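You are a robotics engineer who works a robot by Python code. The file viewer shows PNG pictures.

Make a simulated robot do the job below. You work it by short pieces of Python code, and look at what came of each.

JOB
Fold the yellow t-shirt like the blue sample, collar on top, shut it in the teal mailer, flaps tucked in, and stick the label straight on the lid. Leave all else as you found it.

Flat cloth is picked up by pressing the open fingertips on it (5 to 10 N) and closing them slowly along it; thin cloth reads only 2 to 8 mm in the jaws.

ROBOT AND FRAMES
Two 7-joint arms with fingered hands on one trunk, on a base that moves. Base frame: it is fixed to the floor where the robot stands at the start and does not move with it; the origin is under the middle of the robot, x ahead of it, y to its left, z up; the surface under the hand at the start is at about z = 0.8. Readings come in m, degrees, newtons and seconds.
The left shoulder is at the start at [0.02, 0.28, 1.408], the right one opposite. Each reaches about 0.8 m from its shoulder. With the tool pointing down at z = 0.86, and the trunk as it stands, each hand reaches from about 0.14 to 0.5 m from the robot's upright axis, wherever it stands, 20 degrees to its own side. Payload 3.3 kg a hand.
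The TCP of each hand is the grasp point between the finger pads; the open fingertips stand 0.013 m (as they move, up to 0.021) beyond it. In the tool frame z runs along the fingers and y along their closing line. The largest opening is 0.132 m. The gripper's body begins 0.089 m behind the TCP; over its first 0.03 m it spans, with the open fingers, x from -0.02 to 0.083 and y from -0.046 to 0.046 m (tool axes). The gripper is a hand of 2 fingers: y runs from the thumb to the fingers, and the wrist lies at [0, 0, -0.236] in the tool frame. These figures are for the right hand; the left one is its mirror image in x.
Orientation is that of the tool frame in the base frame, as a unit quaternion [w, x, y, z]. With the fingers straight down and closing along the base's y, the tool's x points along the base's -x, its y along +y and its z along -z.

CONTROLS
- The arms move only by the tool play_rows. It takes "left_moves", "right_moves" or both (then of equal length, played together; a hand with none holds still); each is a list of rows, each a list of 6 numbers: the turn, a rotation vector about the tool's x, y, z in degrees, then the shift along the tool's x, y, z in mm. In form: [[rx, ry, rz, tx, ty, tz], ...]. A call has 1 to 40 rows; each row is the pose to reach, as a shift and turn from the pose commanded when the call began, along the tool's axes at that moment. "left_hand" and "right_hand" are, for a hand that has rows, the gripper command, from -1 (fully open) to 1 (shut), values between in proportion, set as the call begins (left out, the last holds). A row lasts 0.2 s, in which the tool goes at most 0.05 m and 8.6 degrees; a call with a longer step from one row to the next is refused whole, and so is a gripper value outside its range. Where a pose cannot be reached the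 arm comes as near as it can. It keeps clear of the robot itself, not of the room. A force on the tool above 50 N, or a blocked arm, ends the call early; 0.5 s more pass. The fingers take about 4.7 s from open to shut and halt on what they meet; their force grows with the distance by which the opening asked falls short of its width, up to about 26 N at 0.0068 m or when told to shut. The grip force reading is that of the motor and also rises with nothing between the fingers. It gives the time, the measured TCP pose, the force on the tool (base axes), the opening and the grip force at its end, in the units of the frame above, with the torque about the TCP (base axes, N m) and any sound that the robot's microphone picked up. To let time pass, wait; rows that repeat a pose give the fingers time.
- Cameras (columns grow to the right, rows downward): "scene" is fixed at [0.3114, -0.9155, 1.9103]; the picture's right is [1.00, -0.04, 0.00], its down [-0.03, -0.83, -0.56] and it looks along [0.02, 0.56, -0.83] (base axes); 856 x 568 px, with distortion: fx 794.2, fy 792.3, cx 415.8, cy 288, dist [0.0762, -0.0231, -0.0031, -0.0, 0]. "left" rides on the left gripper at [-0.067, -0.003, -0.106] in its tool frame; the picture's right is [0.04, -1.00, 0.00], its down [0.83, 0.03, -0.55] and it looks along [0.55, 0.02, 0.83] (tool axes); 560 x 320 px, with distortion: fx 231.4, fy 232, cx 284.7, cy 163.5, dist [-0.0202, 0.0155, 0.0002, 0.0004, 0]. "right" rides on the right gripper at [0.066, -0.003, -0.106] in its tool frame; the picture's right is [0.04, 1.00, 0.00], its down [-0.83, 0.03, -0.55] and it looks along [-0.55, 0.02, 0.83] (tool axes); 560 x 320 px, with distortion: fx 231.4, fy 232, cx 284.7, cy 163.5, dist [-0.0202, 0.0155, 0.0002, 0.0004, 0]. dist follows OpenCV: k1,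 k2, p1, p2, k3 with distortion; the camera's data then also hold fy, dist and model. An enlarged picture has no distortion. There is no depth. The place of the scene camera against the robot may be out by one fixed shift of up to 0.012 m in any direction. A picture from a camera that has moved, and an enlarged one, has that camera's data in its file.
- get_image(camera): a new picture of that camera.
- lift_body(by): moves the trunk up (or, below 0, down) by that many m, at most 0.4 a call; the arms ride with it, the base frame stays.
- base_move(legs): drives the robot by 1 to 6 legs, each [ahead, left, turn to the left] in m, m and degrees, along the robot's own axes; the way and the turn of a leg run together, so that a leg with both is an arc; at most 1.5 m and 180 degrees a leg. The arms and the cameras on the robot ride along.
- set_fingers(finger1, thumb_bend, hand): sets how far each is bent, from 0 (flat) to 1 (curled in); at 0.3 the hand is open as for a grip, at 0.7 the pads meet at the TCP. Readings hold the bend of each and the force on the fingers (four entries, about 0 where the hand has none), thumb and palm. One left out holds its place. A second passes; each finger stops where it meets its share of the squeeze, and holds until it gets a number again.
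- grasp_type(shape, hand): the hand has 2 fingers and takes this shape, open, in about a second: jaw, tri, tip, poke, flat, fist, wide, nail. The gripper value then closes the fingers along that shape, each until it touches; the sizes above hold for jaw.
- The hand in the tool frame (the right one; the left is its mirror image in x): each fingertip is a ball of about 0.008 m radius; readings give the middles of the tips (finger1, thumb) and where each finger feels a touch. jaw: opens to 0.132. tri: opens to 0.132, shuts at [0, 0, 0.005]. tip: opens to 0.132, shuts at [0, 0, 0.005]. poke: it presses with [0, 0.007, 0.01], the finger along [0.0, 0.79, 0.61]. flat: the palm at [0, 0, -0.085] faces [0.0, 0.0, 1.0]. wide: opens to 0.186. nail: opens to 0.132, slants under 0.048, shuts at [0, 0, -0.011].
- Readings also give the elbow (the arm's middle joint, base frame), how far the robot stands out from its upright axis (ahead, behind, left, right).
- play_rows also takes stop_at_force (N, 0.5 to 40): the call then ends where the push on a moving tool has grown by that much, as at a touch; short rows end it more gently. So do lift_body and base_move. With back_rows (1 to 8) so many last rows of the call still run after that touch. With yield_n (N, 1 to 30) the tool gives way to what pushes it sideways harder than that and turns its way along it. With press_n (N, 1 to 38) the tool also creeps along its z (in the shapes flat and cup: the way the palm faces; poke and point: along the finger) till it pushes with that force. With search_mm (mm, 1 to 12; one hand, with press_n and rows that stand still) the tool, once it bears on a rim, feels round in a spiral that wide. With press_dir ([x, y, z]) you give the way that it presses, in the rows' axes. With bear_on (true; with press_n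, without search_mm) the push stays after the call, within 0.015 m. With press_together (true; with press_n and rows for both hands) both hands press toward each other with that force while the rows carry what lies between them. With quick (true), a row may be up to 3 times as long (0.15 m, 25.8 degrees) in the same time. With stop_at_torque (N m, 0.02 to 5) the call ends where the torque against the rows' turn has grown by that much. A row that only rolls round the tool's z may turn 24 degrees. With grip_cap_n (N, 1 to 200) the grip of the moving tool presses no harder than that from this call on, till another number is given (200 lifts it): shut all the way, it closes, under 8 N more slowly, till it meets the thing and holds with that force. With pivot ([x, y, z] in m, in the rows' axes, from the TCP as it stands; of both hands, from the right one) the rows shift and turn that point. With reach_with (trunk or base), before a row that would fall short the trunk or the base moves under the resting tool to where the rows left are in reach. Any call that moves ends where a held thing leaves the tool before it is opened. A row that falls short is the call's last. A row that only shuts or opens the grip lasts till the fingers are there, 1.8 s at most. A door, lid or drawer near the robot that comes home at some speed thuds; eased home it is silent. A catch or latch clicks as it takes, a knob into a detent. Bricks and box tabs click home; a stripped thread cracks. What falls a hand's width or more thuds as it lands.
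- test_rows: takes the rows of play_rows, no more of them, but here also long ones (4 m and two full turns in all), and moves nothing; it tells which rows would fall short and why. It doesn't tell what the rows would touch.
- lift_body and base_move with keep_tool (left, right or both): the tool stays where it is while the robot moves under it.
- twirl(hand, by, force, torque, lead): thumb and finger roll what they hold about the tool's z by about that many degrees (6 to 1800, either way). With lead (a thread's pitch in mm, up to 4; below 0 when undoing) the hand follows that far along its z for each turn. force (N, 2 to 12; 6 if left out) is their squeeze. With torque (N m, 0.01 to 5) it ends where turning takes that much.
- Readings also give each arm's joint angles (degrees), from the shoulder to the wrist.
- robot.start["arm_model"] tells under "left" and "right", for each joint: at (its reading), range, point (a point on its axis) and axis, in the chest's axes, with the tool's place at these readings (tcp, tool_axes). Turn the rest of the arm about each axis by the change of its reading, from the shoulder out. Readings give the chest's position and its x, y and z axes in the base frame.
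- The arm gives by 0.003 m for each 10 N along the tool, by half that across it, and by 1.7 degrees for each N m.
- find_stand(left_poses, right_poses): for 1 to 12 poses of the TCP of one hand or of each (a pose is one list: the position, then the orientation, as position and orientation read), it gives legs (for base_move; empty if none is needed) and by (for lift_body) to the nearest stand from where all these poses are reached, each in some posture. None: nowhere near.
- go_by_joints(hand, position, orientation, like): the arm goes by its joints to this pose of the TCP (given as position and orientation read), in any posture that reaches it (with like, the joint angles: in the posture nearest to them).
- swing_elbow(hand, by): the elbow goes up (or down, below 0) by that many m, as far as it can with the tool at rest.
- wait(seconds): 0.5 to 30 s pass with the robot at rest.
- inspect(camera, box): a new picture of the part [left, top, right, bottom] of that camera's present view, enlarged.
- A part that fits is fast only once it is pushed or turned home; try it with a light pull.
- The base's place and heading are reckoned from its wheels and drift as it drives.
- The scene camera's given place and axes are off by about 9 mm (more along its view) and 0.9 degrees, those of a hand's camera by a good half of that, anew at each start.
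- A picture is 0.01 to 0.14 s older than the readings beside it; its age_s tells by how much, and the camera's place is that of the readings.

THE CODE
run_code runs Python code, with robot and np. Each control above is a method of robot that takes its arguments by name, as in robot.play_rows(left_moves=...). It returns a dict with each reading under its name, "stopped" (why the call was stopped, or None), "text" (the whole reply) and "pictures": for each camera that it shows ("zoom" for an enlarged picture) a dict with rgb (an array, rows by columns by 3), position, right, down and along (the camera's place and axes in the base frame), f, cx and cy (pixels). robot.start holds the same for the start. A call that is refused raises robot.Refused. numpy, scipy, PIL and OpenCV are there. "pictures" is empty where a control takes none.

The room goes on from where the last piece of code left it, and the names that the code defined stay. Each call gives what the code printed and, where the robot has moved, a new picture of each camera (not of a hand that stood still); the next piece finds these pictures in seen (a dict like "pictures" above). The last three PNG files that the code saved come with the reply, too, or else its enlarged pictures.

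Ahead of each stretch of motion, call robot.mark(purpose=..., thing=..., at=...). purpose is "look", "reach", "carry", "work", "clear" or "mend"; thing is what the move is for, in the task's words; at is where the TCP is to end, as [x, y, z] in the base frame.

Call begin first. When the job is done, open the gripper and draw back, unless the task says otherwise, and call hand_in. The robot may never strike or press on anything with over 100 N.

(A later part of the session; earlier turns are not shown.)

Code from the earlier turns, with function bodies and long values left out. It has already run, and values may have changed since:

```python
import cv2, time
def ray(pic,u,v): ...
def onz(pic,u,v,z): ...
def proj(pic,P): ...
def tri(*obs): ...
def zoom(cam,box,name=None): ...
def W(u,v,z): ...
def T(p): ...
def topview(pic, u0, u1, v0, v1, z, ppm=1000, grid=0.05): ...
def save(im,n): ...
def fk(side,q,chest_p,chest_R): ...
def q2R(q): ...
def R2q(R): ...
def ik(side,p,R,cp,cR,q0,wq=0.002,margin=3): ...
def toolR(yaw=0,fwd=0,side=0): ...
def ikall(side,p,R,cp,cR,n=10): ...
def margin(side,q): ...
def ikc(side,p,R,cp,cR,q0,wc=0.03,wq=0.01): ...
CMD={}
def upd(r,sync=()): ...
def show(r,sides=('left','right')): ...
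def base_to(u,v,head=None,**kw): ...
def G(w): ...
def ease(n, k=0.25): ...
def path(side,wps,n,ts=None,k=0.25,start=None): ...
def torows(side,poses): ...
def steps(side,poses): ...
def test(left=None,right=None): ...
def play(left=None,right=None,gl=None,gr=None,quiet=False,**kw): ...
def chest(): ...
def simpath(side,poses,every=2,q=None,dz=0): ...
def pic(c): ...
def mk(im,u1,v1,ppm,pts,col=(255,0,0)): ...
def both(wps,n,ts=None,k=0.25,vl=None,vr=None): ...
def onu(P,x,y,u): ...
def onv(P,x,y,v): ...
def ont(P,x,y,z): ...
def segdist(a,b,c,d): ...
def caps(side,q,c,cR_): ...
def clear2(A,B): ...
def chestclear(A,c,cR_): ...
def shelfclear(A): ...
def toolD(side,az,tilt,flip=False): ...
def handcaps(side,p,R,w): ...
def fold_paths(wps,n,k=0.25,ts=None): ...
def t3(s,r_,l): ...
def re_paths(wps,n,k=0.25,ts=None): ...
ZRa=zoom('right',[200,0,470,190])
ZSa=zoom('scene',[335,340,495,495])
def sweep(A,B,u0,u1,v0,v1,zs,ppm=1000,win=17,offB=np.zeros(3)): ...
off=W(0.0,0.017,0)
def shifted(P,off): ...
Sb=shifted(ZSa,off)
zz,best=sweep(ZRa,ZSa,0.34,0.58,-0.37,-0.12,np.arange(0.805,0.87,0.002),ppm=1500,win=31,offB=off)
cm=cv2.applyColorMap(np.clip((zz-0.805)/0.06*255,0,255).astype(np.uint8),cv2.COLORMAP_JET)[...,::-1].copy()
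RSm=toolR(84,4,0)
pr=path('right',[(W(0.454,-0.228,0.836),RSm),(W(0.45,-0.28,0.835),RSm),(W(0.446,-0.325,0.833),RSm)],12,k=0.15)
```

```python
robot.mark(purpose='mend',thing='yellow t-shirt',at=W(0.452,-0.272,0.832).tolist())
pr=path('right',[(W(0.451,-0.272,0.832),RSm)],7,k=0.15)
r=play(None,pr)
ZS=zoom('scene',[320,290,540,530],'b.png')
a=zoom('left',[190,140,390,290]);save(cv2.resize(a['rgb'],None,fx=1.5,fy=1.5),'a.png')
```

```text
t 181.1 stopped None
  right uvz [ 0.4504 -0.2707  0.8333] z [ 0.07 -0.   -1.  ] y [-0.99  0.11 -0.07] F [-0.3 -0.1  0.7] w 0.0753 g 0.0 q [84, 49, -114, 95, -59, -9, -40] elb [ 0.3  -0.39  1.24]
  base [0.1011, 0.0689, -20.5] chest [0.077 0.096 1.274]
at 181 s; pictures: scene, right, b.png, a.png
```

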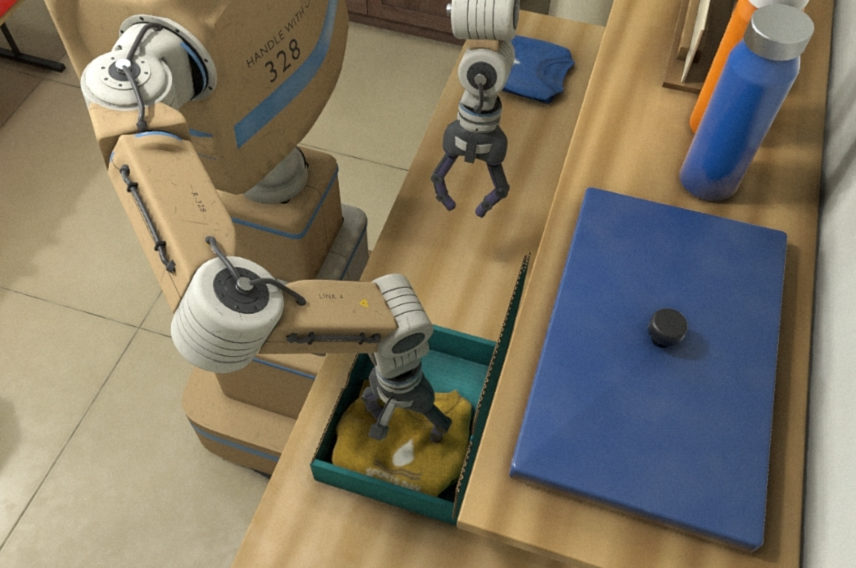

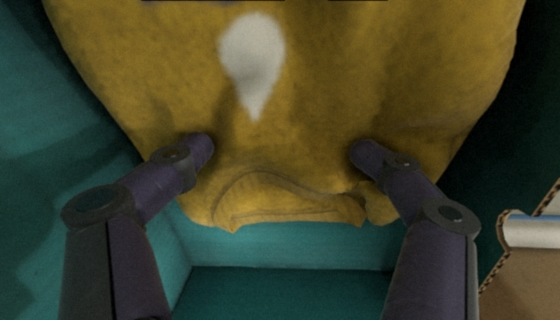

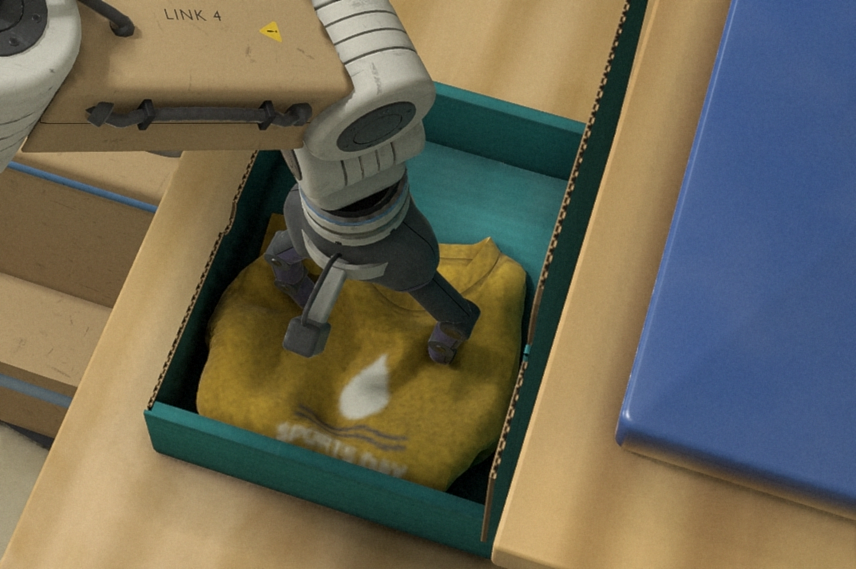

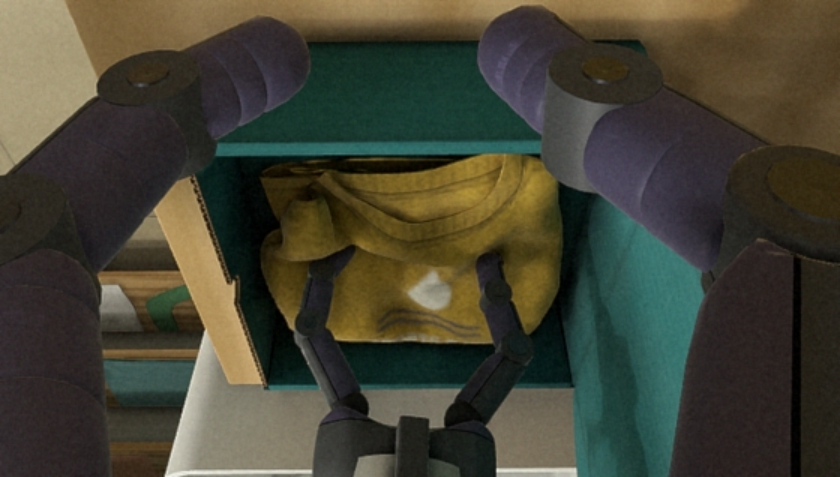

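```python
pr=path('right',[(W(0.449,-0.235,0.832),toolR(86,4,0)),(W(0.447,-0.205,0.831),toolR(88,4,0)),(W(0.446,-0.198,0.85),toolR(88,4,0)),(W(0.44,-0.26,0.94),toolR(80,4,4))],16,ts=[0.25,0.5,0.62,1],k=0.15)
r=play(None,pr)
L25=pic('left');R25=pic('right');S25=pic('scene')
ZS=zoom('scene',[320,290,540,530],'b.png')
a=zoom('left',[190,140,390,290]);b=zoom('right',[100,0,470,240]);save(cv2.resize(np.hstack([a['rgb'],b['rgb']]),None,fx=1.3,fy=1.3),'a.png')
```

```text
t 185.0 stopped None
  right uvz [ 0.4396 -0.2588  0.9412] z [ 0.07  0.07 -1.  ] y [-0.98  0.18 -0.06] F [0.1 0.4 0.4] w 0.0753 g 0.0 q [98, 57, -107, 109, -73, 0, -28] elb [ 0.27 -0.41  1.29]
  base [0.1011, 0.0689, -20.5] chest [0.077 0.096 1.273]
at 185 s; pictures: scene, right, b.png, a.png
```

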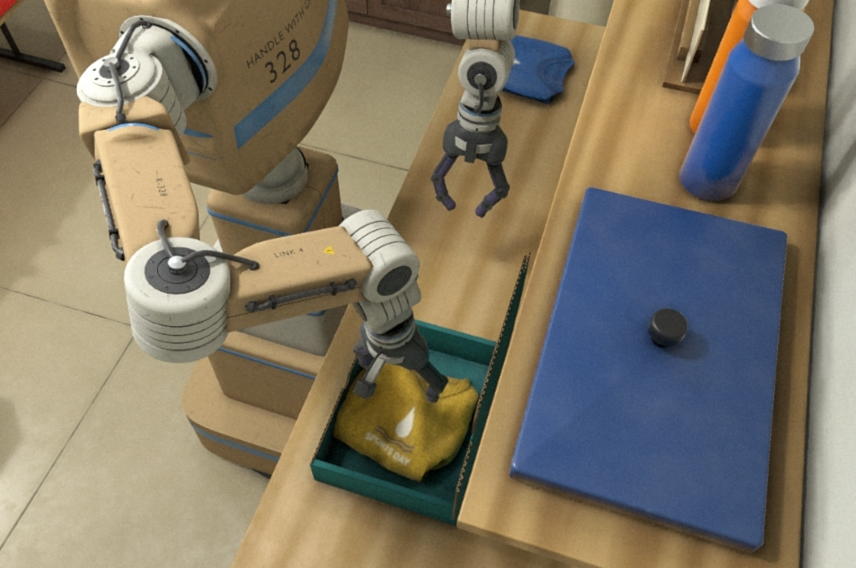

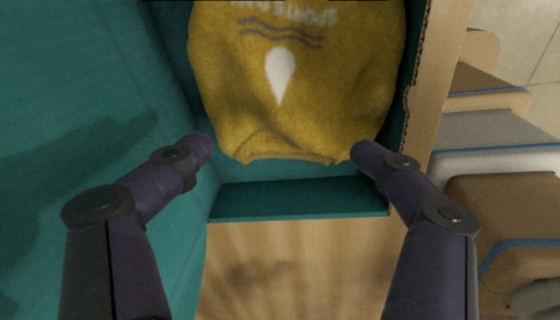

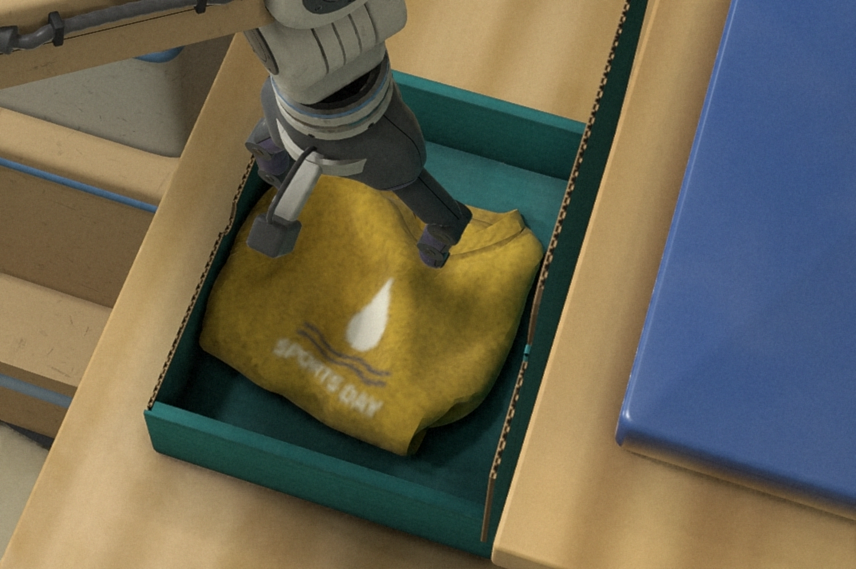

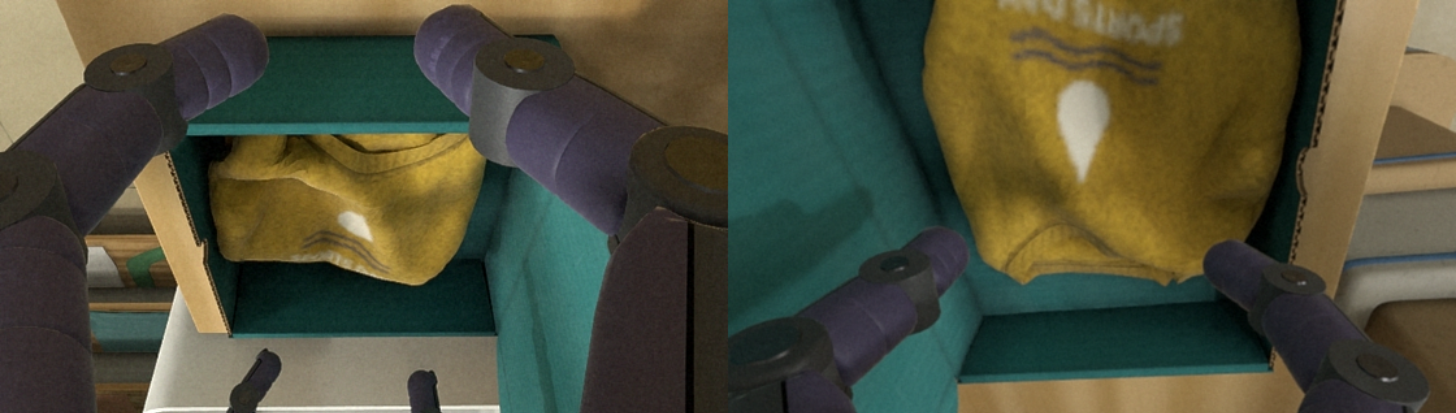

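```python
ZRa=zoom('right',[160,0,440,200]);ZSa=zoom('scene',[325,340,495,495]);ZLa=zoom('left',[215,175,350,265])
Sb=shifted(ZSa,off)
def hmap(A,B,u0,u1,v0,v1,offB=np.zeros(3),zs=np.arange(0.803,0.875,0.002)):
    zz,best=sweep(A,B,u0,u1,v0,v1,zs,ppm=1500,win=31,offB=offB)
    cm=cv2.applyColorMap(np.clip((zz-0.8)/0.07*255,0,255).astype(np.uint8),cv2.COLORMAP_JET)[...,::-1].copy();cm[best<0.35]=0
    for y in range(22,zz.shape[0],30):
        for x in range(18,zz.shape[1],36):
            if best[y,x]>0.35: cv2.putText(cm,'%d'%((zz[y,x]-0.8)*1000),(x-8,y+4),0,0.4,(255,255,255),1)
    return cm
cm=hmap(ZRa,ZSa,0.34,0.58,-0.37,-0.12,off)
save(cv2.resize(np.hstack([cm,topview(ZRa,0.34,0.58,-0.37,-0.12,0.83,1500,0.02),topview(Sb,0.34,0.58,-0.37,-0.12,0.83,1500,0.02)]),None,fx=1.3,fy=1.3),'a.png')
save(cv2.resize(ZLa['rgb'],None,fx=2,fy=2,interpolation=cv2.INTER_CUBIC),'b.png')
```

```text
at 185 s; pictures: a.png, b.png
```

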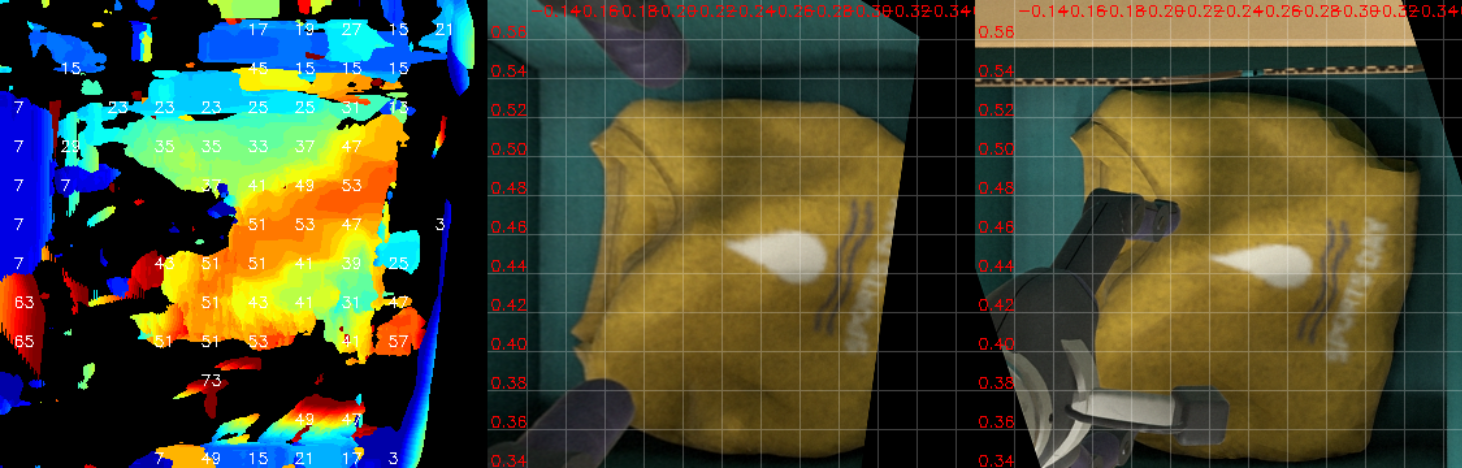

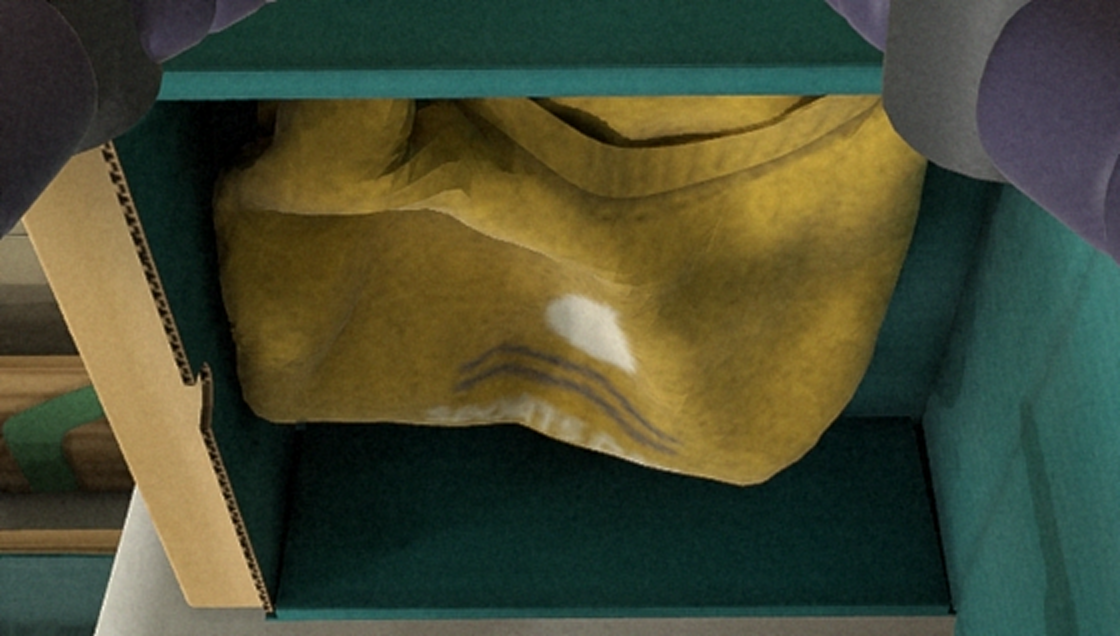

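```python
robot.mark(purpose='reach',thing='yellow t-shirt',at=W(0.44,-0.15,0.92).tolist())
r=base_to(0.065,-0.248,keep_tool='both')
pl=path('left',[(W(0.435,-0.135,0.925),toolR(90,4,-10))],9)
pr=path('right',[(W(0.44,-0.33,0.935),toolR(84,4,8))],9)
t=test(pl,pr);print(min(clear2(handcaps('right',*a,0.075),handcaps('left',*b,0.04)) for a,b in zip(pr,pl)))
if 'every row is in reach' in t['text']:
    r=play(pl,pr)
    L26=pic('left');R26=pic('right');S26=pic('scene')
    ZLa=zoom('left',[140,40,440,240]);ZRa=zoom('right',[140,20,440,220])
    save(np.vstack([cv2.resize(x['rgb'],None,fx=1.7,fy=1.7,interpolation=cv2.INTER_CUBIC) for x in (ZLa,ZRa)]),'a.png')
```

```text
leg [-0.0055, -0.3479, 0.0651]
t 192.3 stopped None
  left uvz [0.4391 0.0428 0.9754] z [-0.   -0.21 -0.98] y [-1.   -0.04  0.01] F [-0.2 -0.4  0.1] w 0.0316 g 0.0 q [99, 52, -102, 107, -73, 10, -32] elb [0.29 0.24 1.3 ]
  right uvz [ 0.4374 -0.2578  0.9411] z [ 0.07  0.07 -1.  ] y [-0.98  0.18 -0.06] F [0.1 0.1 0.5] w 0.0753 g 0.1 q [92, -6, -100, 80, -76, 0, 6] elb [ 0.37 -0.47  1.28]
  base [-0.0287, -0.2554, -21.1] chest [ 0.067 -0.247  1.278]
L steps (np.float64(0.0251), np.float64(0.7))
R steps (np.float64(0.0098), np.float64(0.8))
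every row is in reach
left fingertips at the last pose, as now bent (base frame): [[0.338, -0.273, 0.919], [0.382, -0.289, 0.923]]
right fingertips at the last pose, as now bent (base frame): [[0.256, -0.443, 0.927], [0.338, -0.485, 0.932]]
(np.float64(0.15292941095259366), 'w6', 'w6')
t 195.3 stopped None
  left uvz [ 0.435  -0.1363  0.9249] z [ 0.07 -0.17 -0.98] y [-1.   -0.01 -0.07] F [-0.1 -0.1  0.2] w 0.0316 g 0.0 q [90, 21, -100, 104, -69, -6, -8] elb [0.37 0.11 1.27]
  right uvz [ 0.4396 -0.3319  0.9347] z [ 0.07  0.14 -0.99] y [-0.99  0.12 -0.06] F [0.3 0.4 0.4] w 0.0753 g 0.1 q [95, 12, -106, 98, -67, -2, 2] elb [ 0.37 -0.56  1.29]
  base [-0.0286, -0.2553, -21.1] chest [ 0.067 -0.248  1.276]
at 195 s; pictures: scene, right, left, a.png
```

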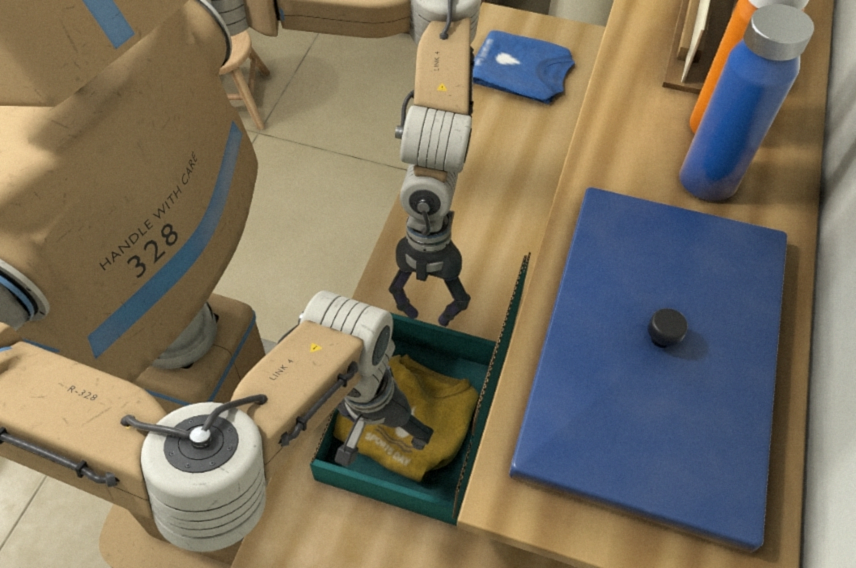

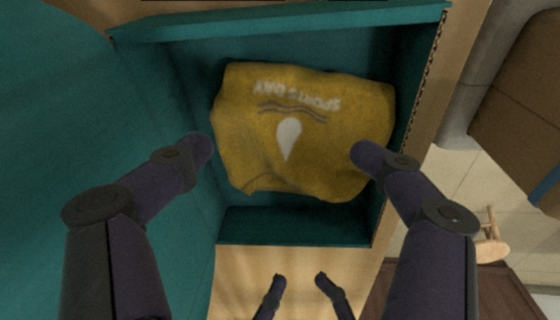

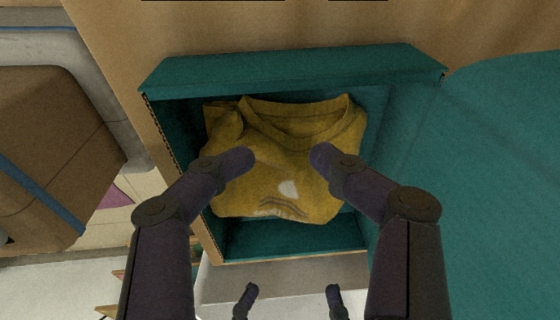

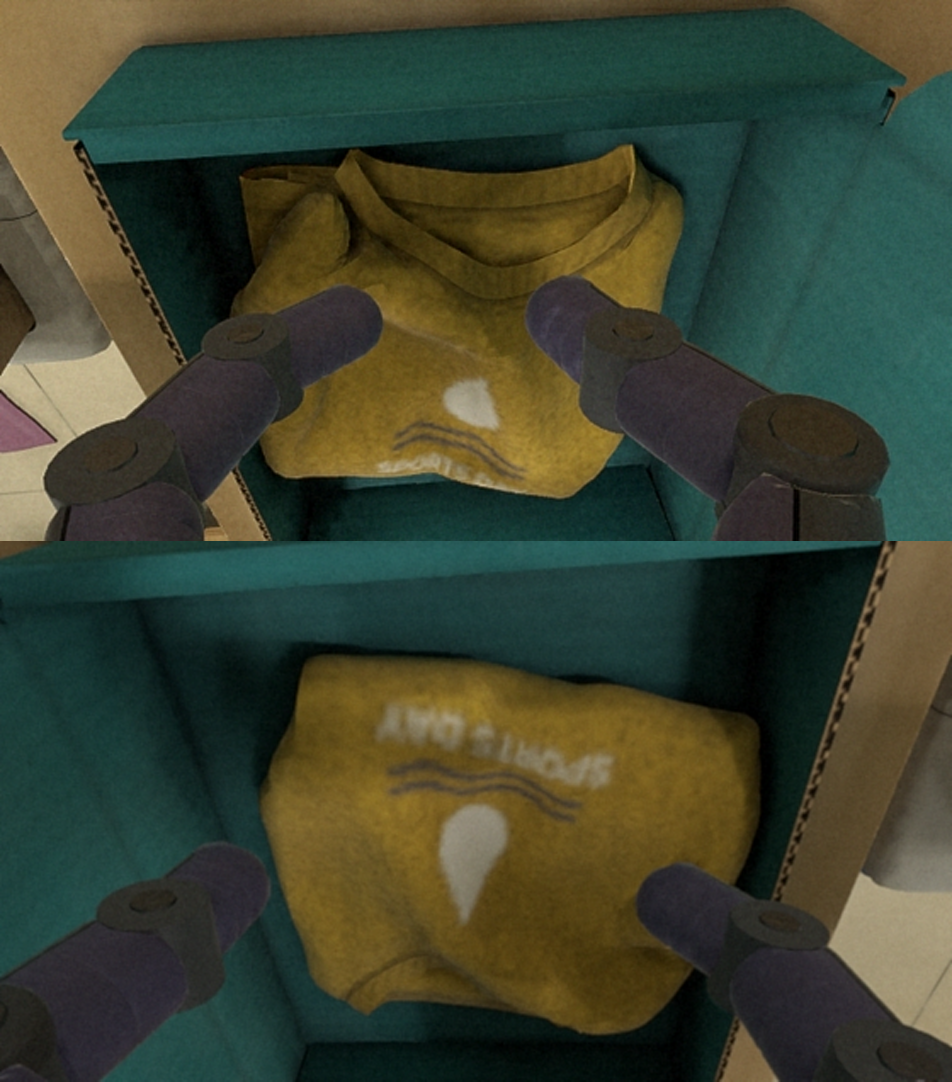

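```python
Lc=pic('left'); Rc=pic('right'); Sc=pic('scene')
from PIL import Image
im=np.vstack([Lc['rgb'],Rc['rgb']])
save(np.array(Image.fromarray(im).resize((1120,1280),Image.LANCZOS)),'hands.png')
print(CMD)
```

```text
{'left': (array([ 0.3605, -0.2784,  0.925 ]), array([[-0.3438, -0.939 ,  0.0049],
       [-0.9228,  0.3369, -0.1867],
       [ 0.1736, -0.0687, -0.9824]])), 'right': (array([ 0.2971, -0.4629,  0.935 ]), array([[-0.4412, -0.8902,  0.1138],
       [-0.8855,  0.4524,  0.1057],
       [-0.1456, -0.0542, -0.9879]]))}
at 195 s; pictures: hands.png
```

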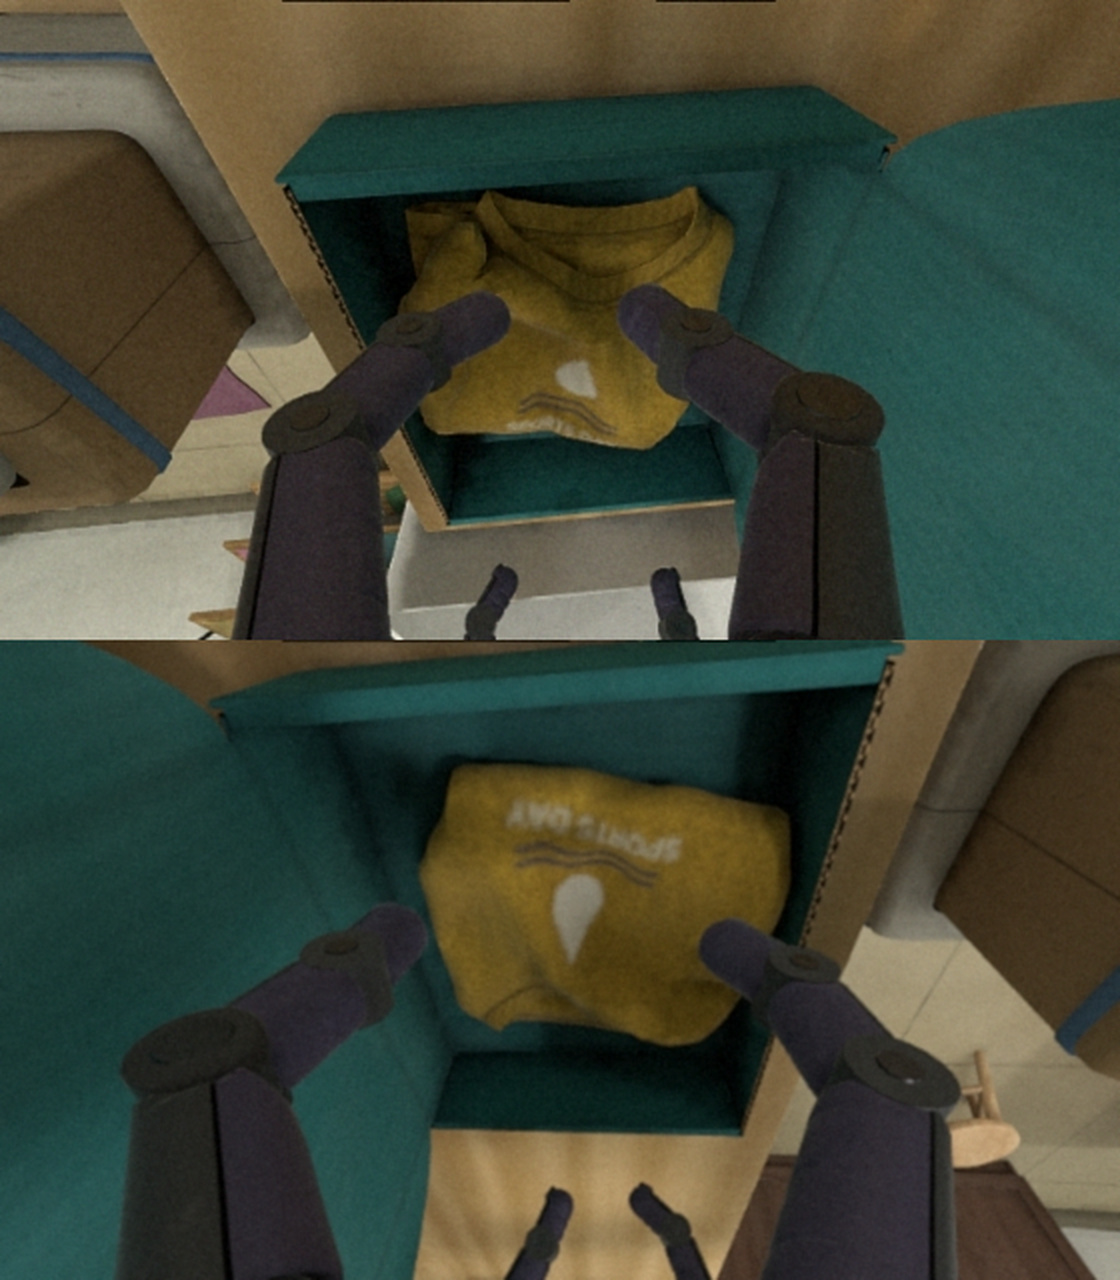

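```python
zl=zoom('left',[160,70,400,250]); zr=zoom('right',[180,40,420,220])
save(np.vstack([zl['rgb'],zr['rgb']]),'z.png')
print(zl['rgb'].shape)
a=topview(Lc,0.32,0.6,-0.41,-0.09,0.83,ppm=1800,grid=0.02)
b=topview(Rc,0.32,0.6,-0.41,-0.09,0.83,ppm=1800,grid=0.02)
save(np.hstack([a,b]),'tv.png')
zs=zoom('scene',[0,0,856,568]); save(Sc['rgb'],'sc.png')
```

```text
(318, 560, 3)
at 195 s; pictures: z.png, tv.png, sc.png
```

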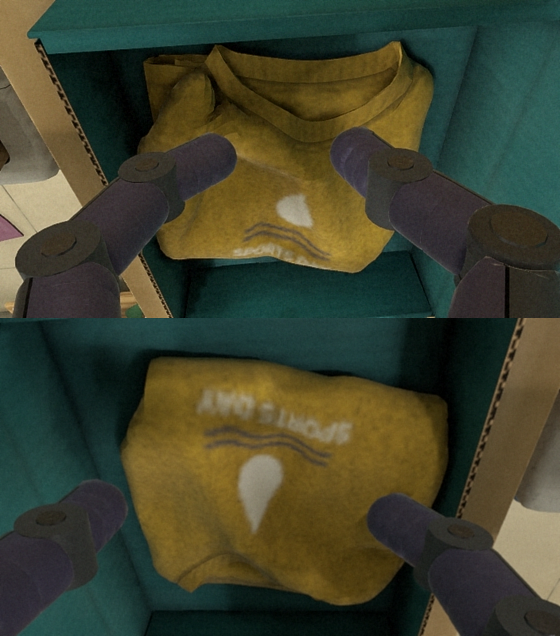

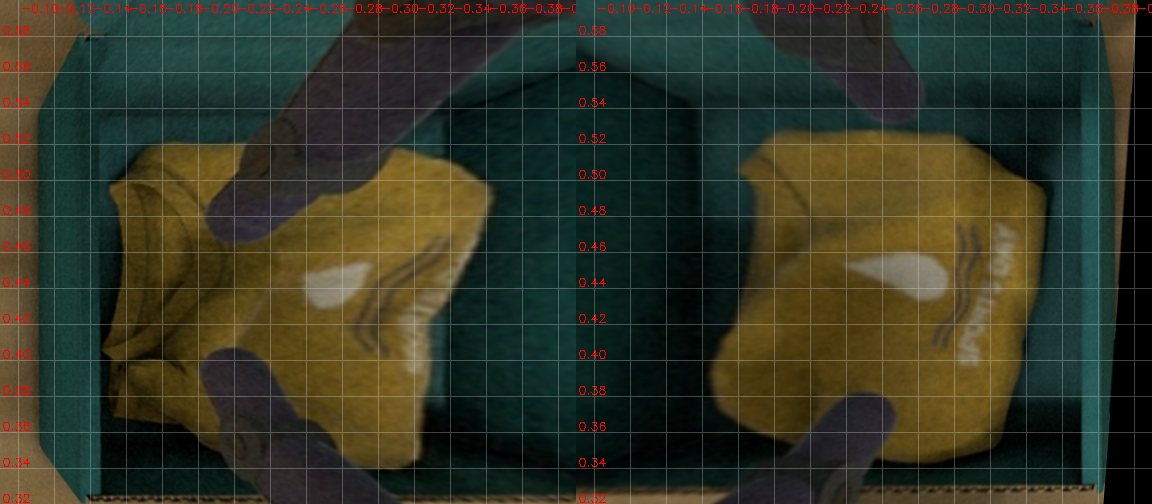

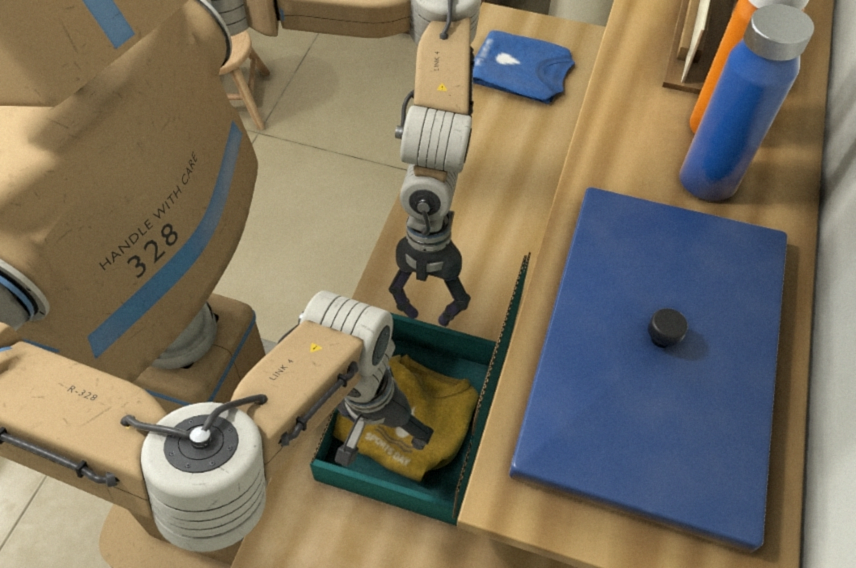

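```python
def t3(*a):
    r=tri(*a); 
    return r
for n,(pl,pr) in {'far fold':((360,272),(152,39)),'near fold':((163,257),(446,82)),'drop':((293,208),(260,165)),'far collar':((398,42),(190,274)),'far side bulge':((388,247),(121,135))}.items():
    print(n,t3((zl,*pl),(zr,*pr)))
zs=zoom('scene',[300,300,530,530],'zs.png')
cm=hmap(Lc,Rc,0.33,0.56,-0.36,-0.12); save(cv2.resize(cm,None,fx=2,fy=2),'hm.png')
```

```text
far fold (array([ 0.3391, -0.5029,  0.8362]), [0.0016, 0.0016])
near fold (array([ 0.2108, -0.4204,  0.8269]), [0.0059, 0.0059])
drop (array([ 0.3198, -0.4133,  0.8277]), [0.0027, 0.0027])
far collar (array([ 0.4196, -0.3284,  0.8127]), [0.0046, 0.0046])
far side bulge (array([ 0.3731, -0.4692,  0.8452]), [0.0033, 0.0033])
at 195 s; pictures: zs.png, hm.png
```

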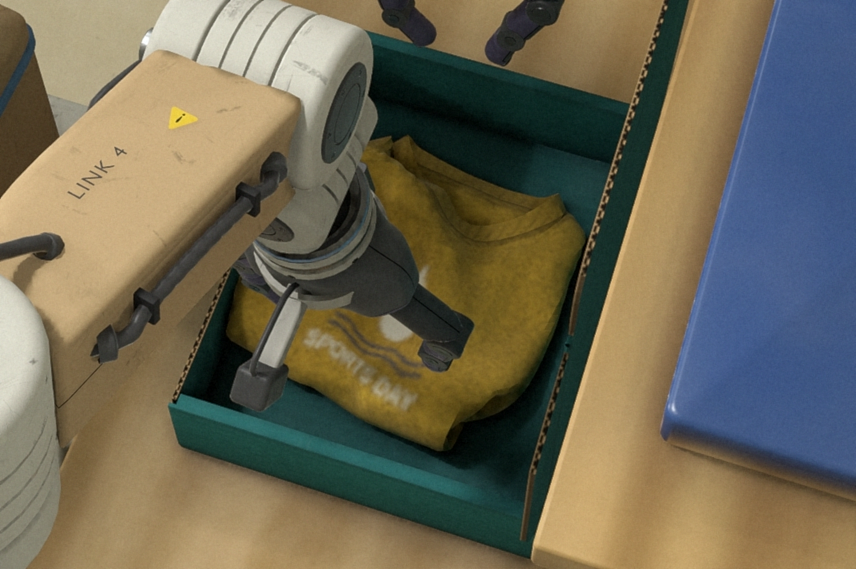

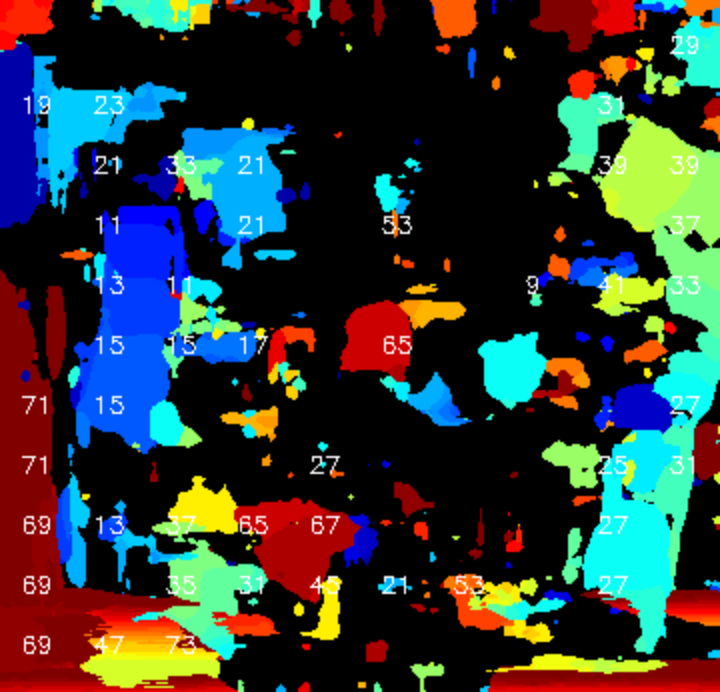

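```python
np.set_printoptions(precision=4,suppress=True)
print('camL',T(Lc['position']),'camR',T(Rc['position']))
for n,(pl,pr) in {'far fold':((360,272),(152,39)),'near fold':((163,257),(446,82)),'far collar':((398,42),(190,274)),'far side bulge':((388,247),(121,135))}.items():
    p,e=tri((zl,*pl),(zr,*pr));print(n,T(p),e)
zsS=shifted(zs,off)
for n,(pl,ps) in {'near collar':((217,45),(409,136)),'far collar':((398,42),(558,194)),'V':((305,140),(470,240)),'far shoulder':((433,75),(585,235)),'far fold':((360,272),(450,440)),'hem':((203,55),(388,138))}.items():
    p,e=tri((zl,*pl),(zsS,*ps));print('L+S',n,T(p),e)
for n,(pl,ps) in {'far collar':((190,274),(558,194)),'far fold':((152,39),(447,450)),'near fold':((446,82),(228,330)),'drop tip':((254,213),(427,268)),'Y':((200,85),(413,400)),'S':((347,115),(311,338))}.items():
    p,e=tri((zr,*pl),(zsS,*ps));print('R+S',n,T(p),e)
for z in (0.805,0.815,0.83):
    print(z,'hem near corner',ont(zl,146,58,z),'near fold R',ont(zr,446,82,z),'far fold R',ont(zr,152,39,z))
# box top corners
for n,P,x,y in [('L front-left outer',Lc,278/2,181/2),('L back-left',Lc,897/2,140/2),('L front-right inner',Lc,447/2,524/2),('R front-right outer',Rc,903/2,(652-640)/2),('R back-right',Rc,212/2,(704-640)/2),('R front-left',Rc,742/2,(1133-640)/2),('R back-left',Rc,431/2,(1128-640)/2)]:
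    print(n,ont(P,x,y,0.866))
```

```text
camL [ 0.4302 -0.0533  1.0166] camR [ 0.4278 -0.4124  1.0297]
far fold [ 0.4933 -0.3529  0.8362] [0.0016, 0.0016]
near fold [ 0.3444 -0.3204  0.8269] [0.0059, 0.0059]
far collar [ 0.5078 -0.1612  0.8127] [0.0046, 0.0046]
far side bulge [ 0.5134 -0.3094  0.8452] [0.0033, 0.0033]
L+S near collar [ 0.4064 -0.1526  0.818 ] [0.0012, 0.0012]
L+S far collar [ 0.506  -0.1604  0.8109] [0.0026, 0.0026]
L+S V [ 0.4587 -0.2144  0.8239] [0.0086, 0.0086]
L+S far shoulder [ 0.5301 -0.1828  0.8115] [0.0023, 0.0023]
L+S far fold [ 0.4947 -0.3445  0.8414] [0.0016, 0.0016]
L+S hem [ 0.3962 -0.1581  0.8178] [0.0008, 0.0008]
R+S far collar [ 0.51   -0.1638  0.8176] [0.0014, 0.0014]
R+S far fold [ 0.4949 -0.348   0.8282] [0.0024, 0.0024]
R+S near fold [ 0.3426 -0.3088  0.8037] [0.0025, 0.0025]
R+S drop tip [ 0.451  -0.2461  0.8381] [0.001, 0.001]
R+S Y [ 0.47   -0.3325  0.8475] [0.0021, 0.0021]
R+S S [ 0.397  -0.3032  0.8226] [0.0004, 0.0004]
0.805 hem near corner [ 0.3633 -0.1643  0.805 ] near fold R [ 0.3423 -0.3119  0.805 ] far fold R [ 0.502  -0.3435  0.805 ]
0.815 hem near corner [ 0.3664 -0.1591  0.815 ] near fold R [ 0.3461 -0.3164  0.815 ] far fold R [ 0.4987 -0.3465  0.815 ]
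0.83 hem near corner [ 0.3712 -0.1512  0.83  ] near fold R [ 0.3518 -0.3231  0.83  ] far fold R [ 0.4937 -0.3511  0.83  ]
L front-left outer [ 0.3427 -0.1205  0.866 ]
L back-left [ 0.5531 -0.1194  0.866 ]
L front-right inner [ 0.343  -0.3836  0.866 ]
R front-right outer [ 0.3445 -0.3854  0.866 ]
R back-right [ 0.5592 -0.3856  0.866 ]
R front-left [ 0.3442 -0.1168  0.866 ]
R back-left [ 0.5604 -0.115   0.866 ]
at 195 s; pictures: none, as the robot has not moved
```

```python
z1=zoom('left',[185,80,305,160]); 
im=z1['rgb'].astype(float); im=np.clip((im/255)**0.7*300,0,255).astype(np.uint8)
save(cv2.resize(im,None,fx=2,fy=2,interpolation=cv2.INTER_CUBIC),'z1.png')
z2=zoom('right',[270,130,410,220]); 
im=z2['rgb'].astype(float); im=np.clip((im/255)**0.7*300,0,255).astype(np.uint8)
save(cv2.resize(im,None,fx=2,fy=2,interpolation=cv2.INTER_CUBIC),'z2.png')
z3=zoom('scene',[385,340,485,420]); 
im=z3['rgb'].astype(float); im=np.clip((im/255)**0.7*300,0,255).astype(np.uint8)
save(im,'z3.png')
```

```text
at 195 s; pictures: z1.png, z2.png, z3.png
```

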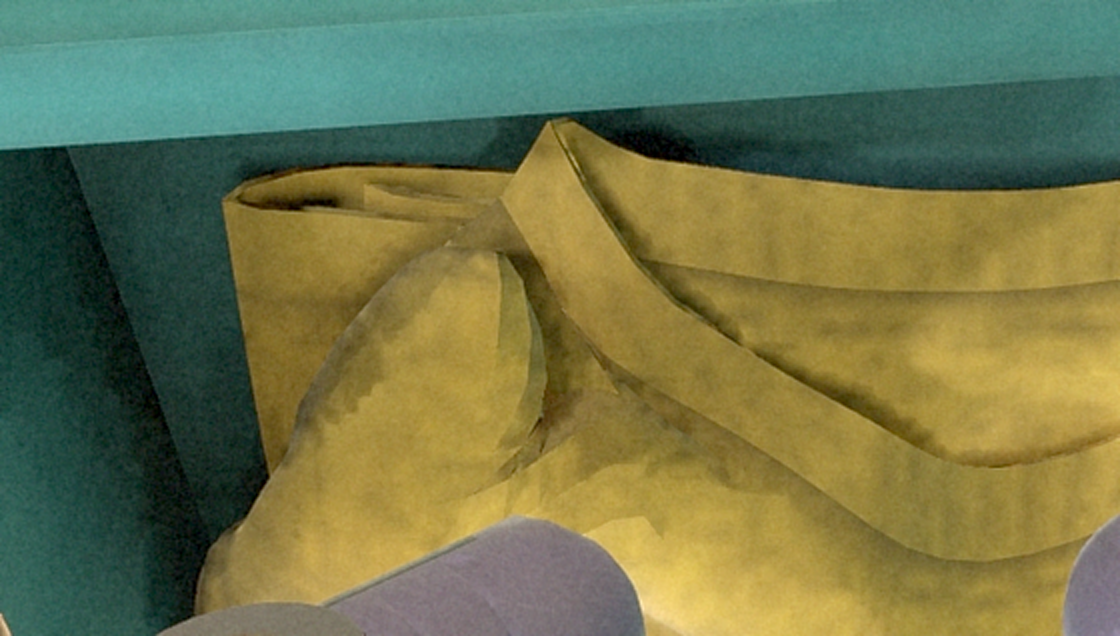

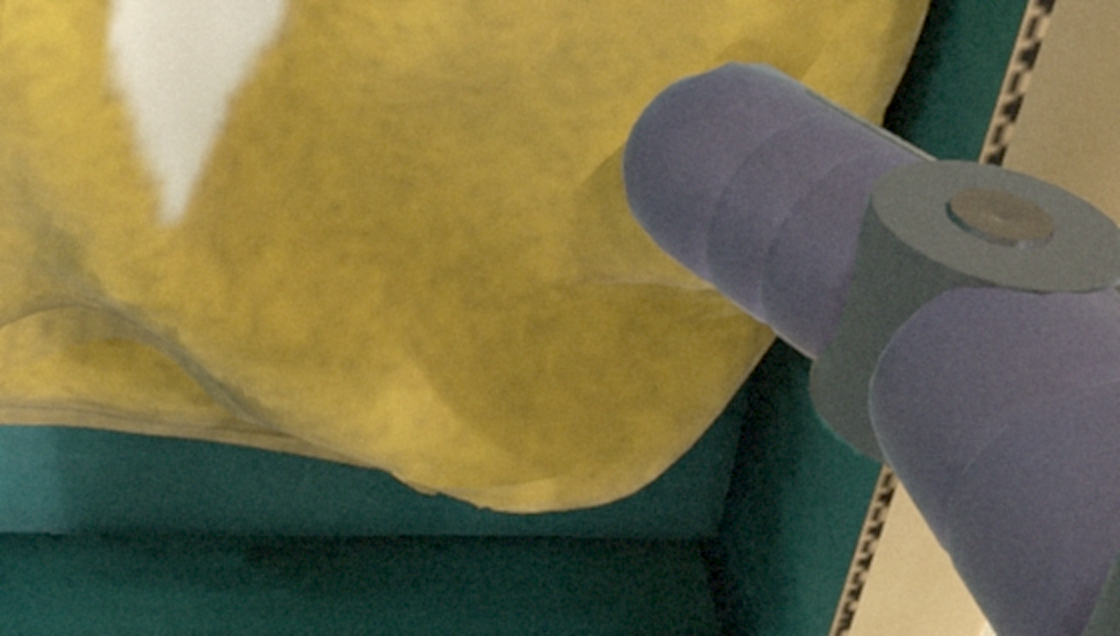

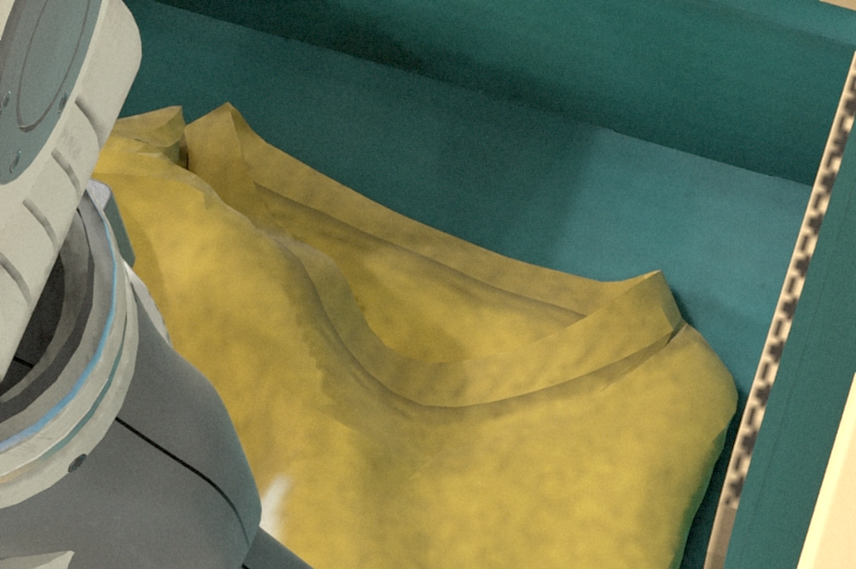

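```python
pLp=W(0.456,-0.173,0.828);RLp=toolR(86,0,-9)
pRp=W(0.431,-0.311,0.84);RRp=toolR(79,0,7)
PL=path('left',[(W(0.449,-0.163,0.88),toolR(88,2,-9)),(pLp,RLp)],9)
PR=path('right',[(W(0.435,-0.318,0.885),toolR(81,2,7)),(pRp,RRp)],9)
test(PL,PR)
print(clear2(handcaps('left',pLp,RLp,0.072),handcaps('right',pRp,RRp,0.055)))
qL=simpath('left',PL,3);qR=simpath('right',PR,3)
c,cR=chest();print(clear2(caps('left',qL,c,cR),caps('right',qR,c,cR)))
for s,p,R,w in(('left',pLp,RLp,0.072),('right',pRp,RRp,0.055)):
    H=handcaps(s,p,R,w);print(s,{k:(T(v[1]).round(3)) for k,v in H.items() if k in('f2','t2','f1','t1')},T(H['f1'][0]),T(H['t1'][0]))
```

```text
L steps (np.float64(0.0149), np.float64(0.8))
R steps (np.float64(0.0132), np.float64(0.9))
every row is in reach
left fingertips at the last pose, as now bent (base frame): [[0.345, -0.314, 0.823], [0.388, -0.334, 0.825]]
right fingertips at the last pose, as now bent (base frame): [[0.256, -0.419, 0.836], [0.334, -0.467, 0.833]]
(np.float64(0.08962891011407548), 'w6', 'w6')
   2 [ 0.444 -0.154  0.9  ] [  93   13 -112   95  -59   -1   -9] err 0.000 0.0 elb [0.38 0.07 1.28] j5 [ 0.43 -0.1   1.2 ]
   5 [ 0.452 -0.168  0.86 ] [  88    8 -115   84  -55    1  -16] err 0.000 0.0 elb [0.38 0.05 1.25] j5 [ 0.45 -0.12  1.16]
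   8 [ 0.456 -0.173  0.828] [  84    5 -118   76  -52    3  -21] err 0.000 0.0 elb [0.38 0.03 1.23] j5 [ 0.45 -0.13  1.13]
   2 [ 0.437 -0.323  0.907] [  95    8 -114   94  -59    1    4] err 0.000 0.0 elb [ 0.37 -0.54  1.29] j5 [ 0.42 -0.36  1.21]
   5 [ 0.434 -0.315  0.869] [  90    4 -116   87  -56    0    2] err 0.000 0.0 elb [ 0.37 -0.52  1.26] j5 [ 0.43 -0.35  1.17]
   8 [ 0.431 -0.311  0.84 ] [  86    2 -118   82  -54    1    1] err 0.000 0.0 elb [ 0.37 -0.51  1.24] j5 [ 0.43 -0.35  1.14]
(np.float64(0.09562861664004407), 'w6', 'w6')
left {'f1': array([ 0.392, -0.167,  0.839]), 'f2': array([ 0.386, -0.162,  0.869]), 't1': array([ 0.52 , -0.176,  0.841]), 't2': array([ 0.526, -0.171,  0.87 ])} [ 0.4121 -0.1708  0.8226] [ 0.4999 -0.1768  0.8235]
right {'f1': array([ 0.377, -0.302,  0.853]), 'f2': array([ 0.366, -0.304,  0.883]), 't1': array([ 0.485, -0.323,  0.851]), 't2': array([ 0.496, -0.329,  0.88 ])} [ 0.3962 -0.3037  0.8359] [ 0.4658 -0.3171  0.8342]
at 195 s; pictures: scene
```

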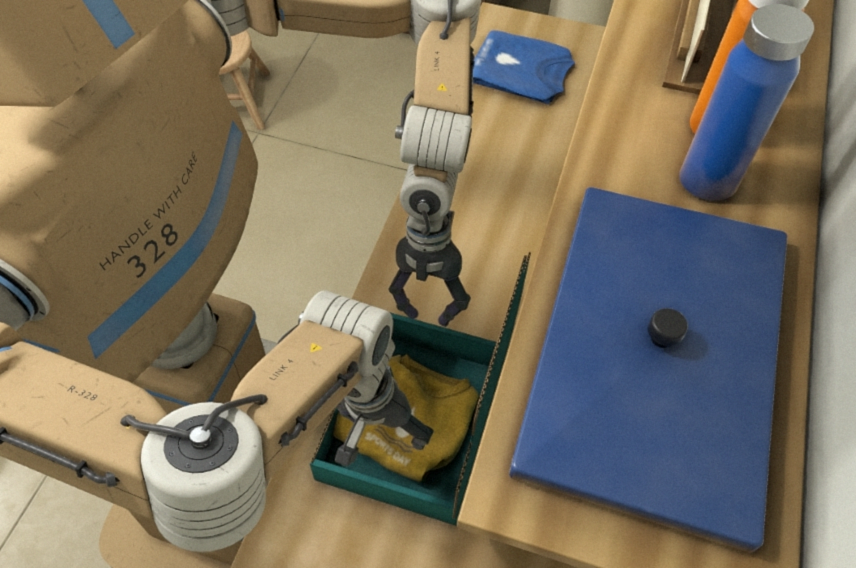

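```python
pLp=W(0.459,-0.173,0.827)
pRp=W(0.431,-0.312,0.836)
PL=path('left',[(W(0.451,-0.163,0.88),toolR(88,2,-9)),(pLp,RLp)],10)
PR=path('right',[(W(0.435,-0.318,0.885),toolR(81,2,7)),(pRp,RRp)],10)
robot.mark(purpose='mend',thing='yellow t-shirt',at=[float(x) for x in pRp])
r=play(PL,PR,gl=G(0.062),gr=G(0.055))
r=play([CMD['left']]*3,None,press_n=6,bear_on=True)
L30=pic('left');R30=pic('right')
```

```text
t 197.8 stopped None
  left uvz [ 0.4598 -0.1749  0.8271] z [ 0.   -0.16 -0.99] y [-1.    0.07 -0.01] F [ 0.  -0.4  0.2] w 0.062 g 0.1 q [79, 7, -109, 73, -59, -2, -26] elb [0.37 0.04 1.21]
  right uvz [ 0.4312 -0.3139  0.8358] z [ 0.    0.12 -0.99] y [-0.98  0.19  0.02] F [0.1 0.4 1.1] w 0.0554 g 0.0 q [82, 4, -112, 80, -60, -4, -3] elb [ 0.37 -0.52  1.22]
  base [-0.0286, -0.2553, -21.1] chest [ 0.067 -0.248  1.278]
  resync left 0.0048 0.1
t 198.9 stopped None
  left uvz [ 0.4601 -0.1757  0.8232] z [-0.   -0.16 -0.99] y [-1.    0.07 -0.01] F [-0.3  0.8  4.4] w 0.0624 g 0.1 q [78, 6, -109, 72, -58, -2, -27] elb [0.37 0.03 1.21]
  base [-0.0286, -0.2553, -21.1] chest [ 0.067 -0.248  1.278]
at 199 s; pictures: scene, right, left
```

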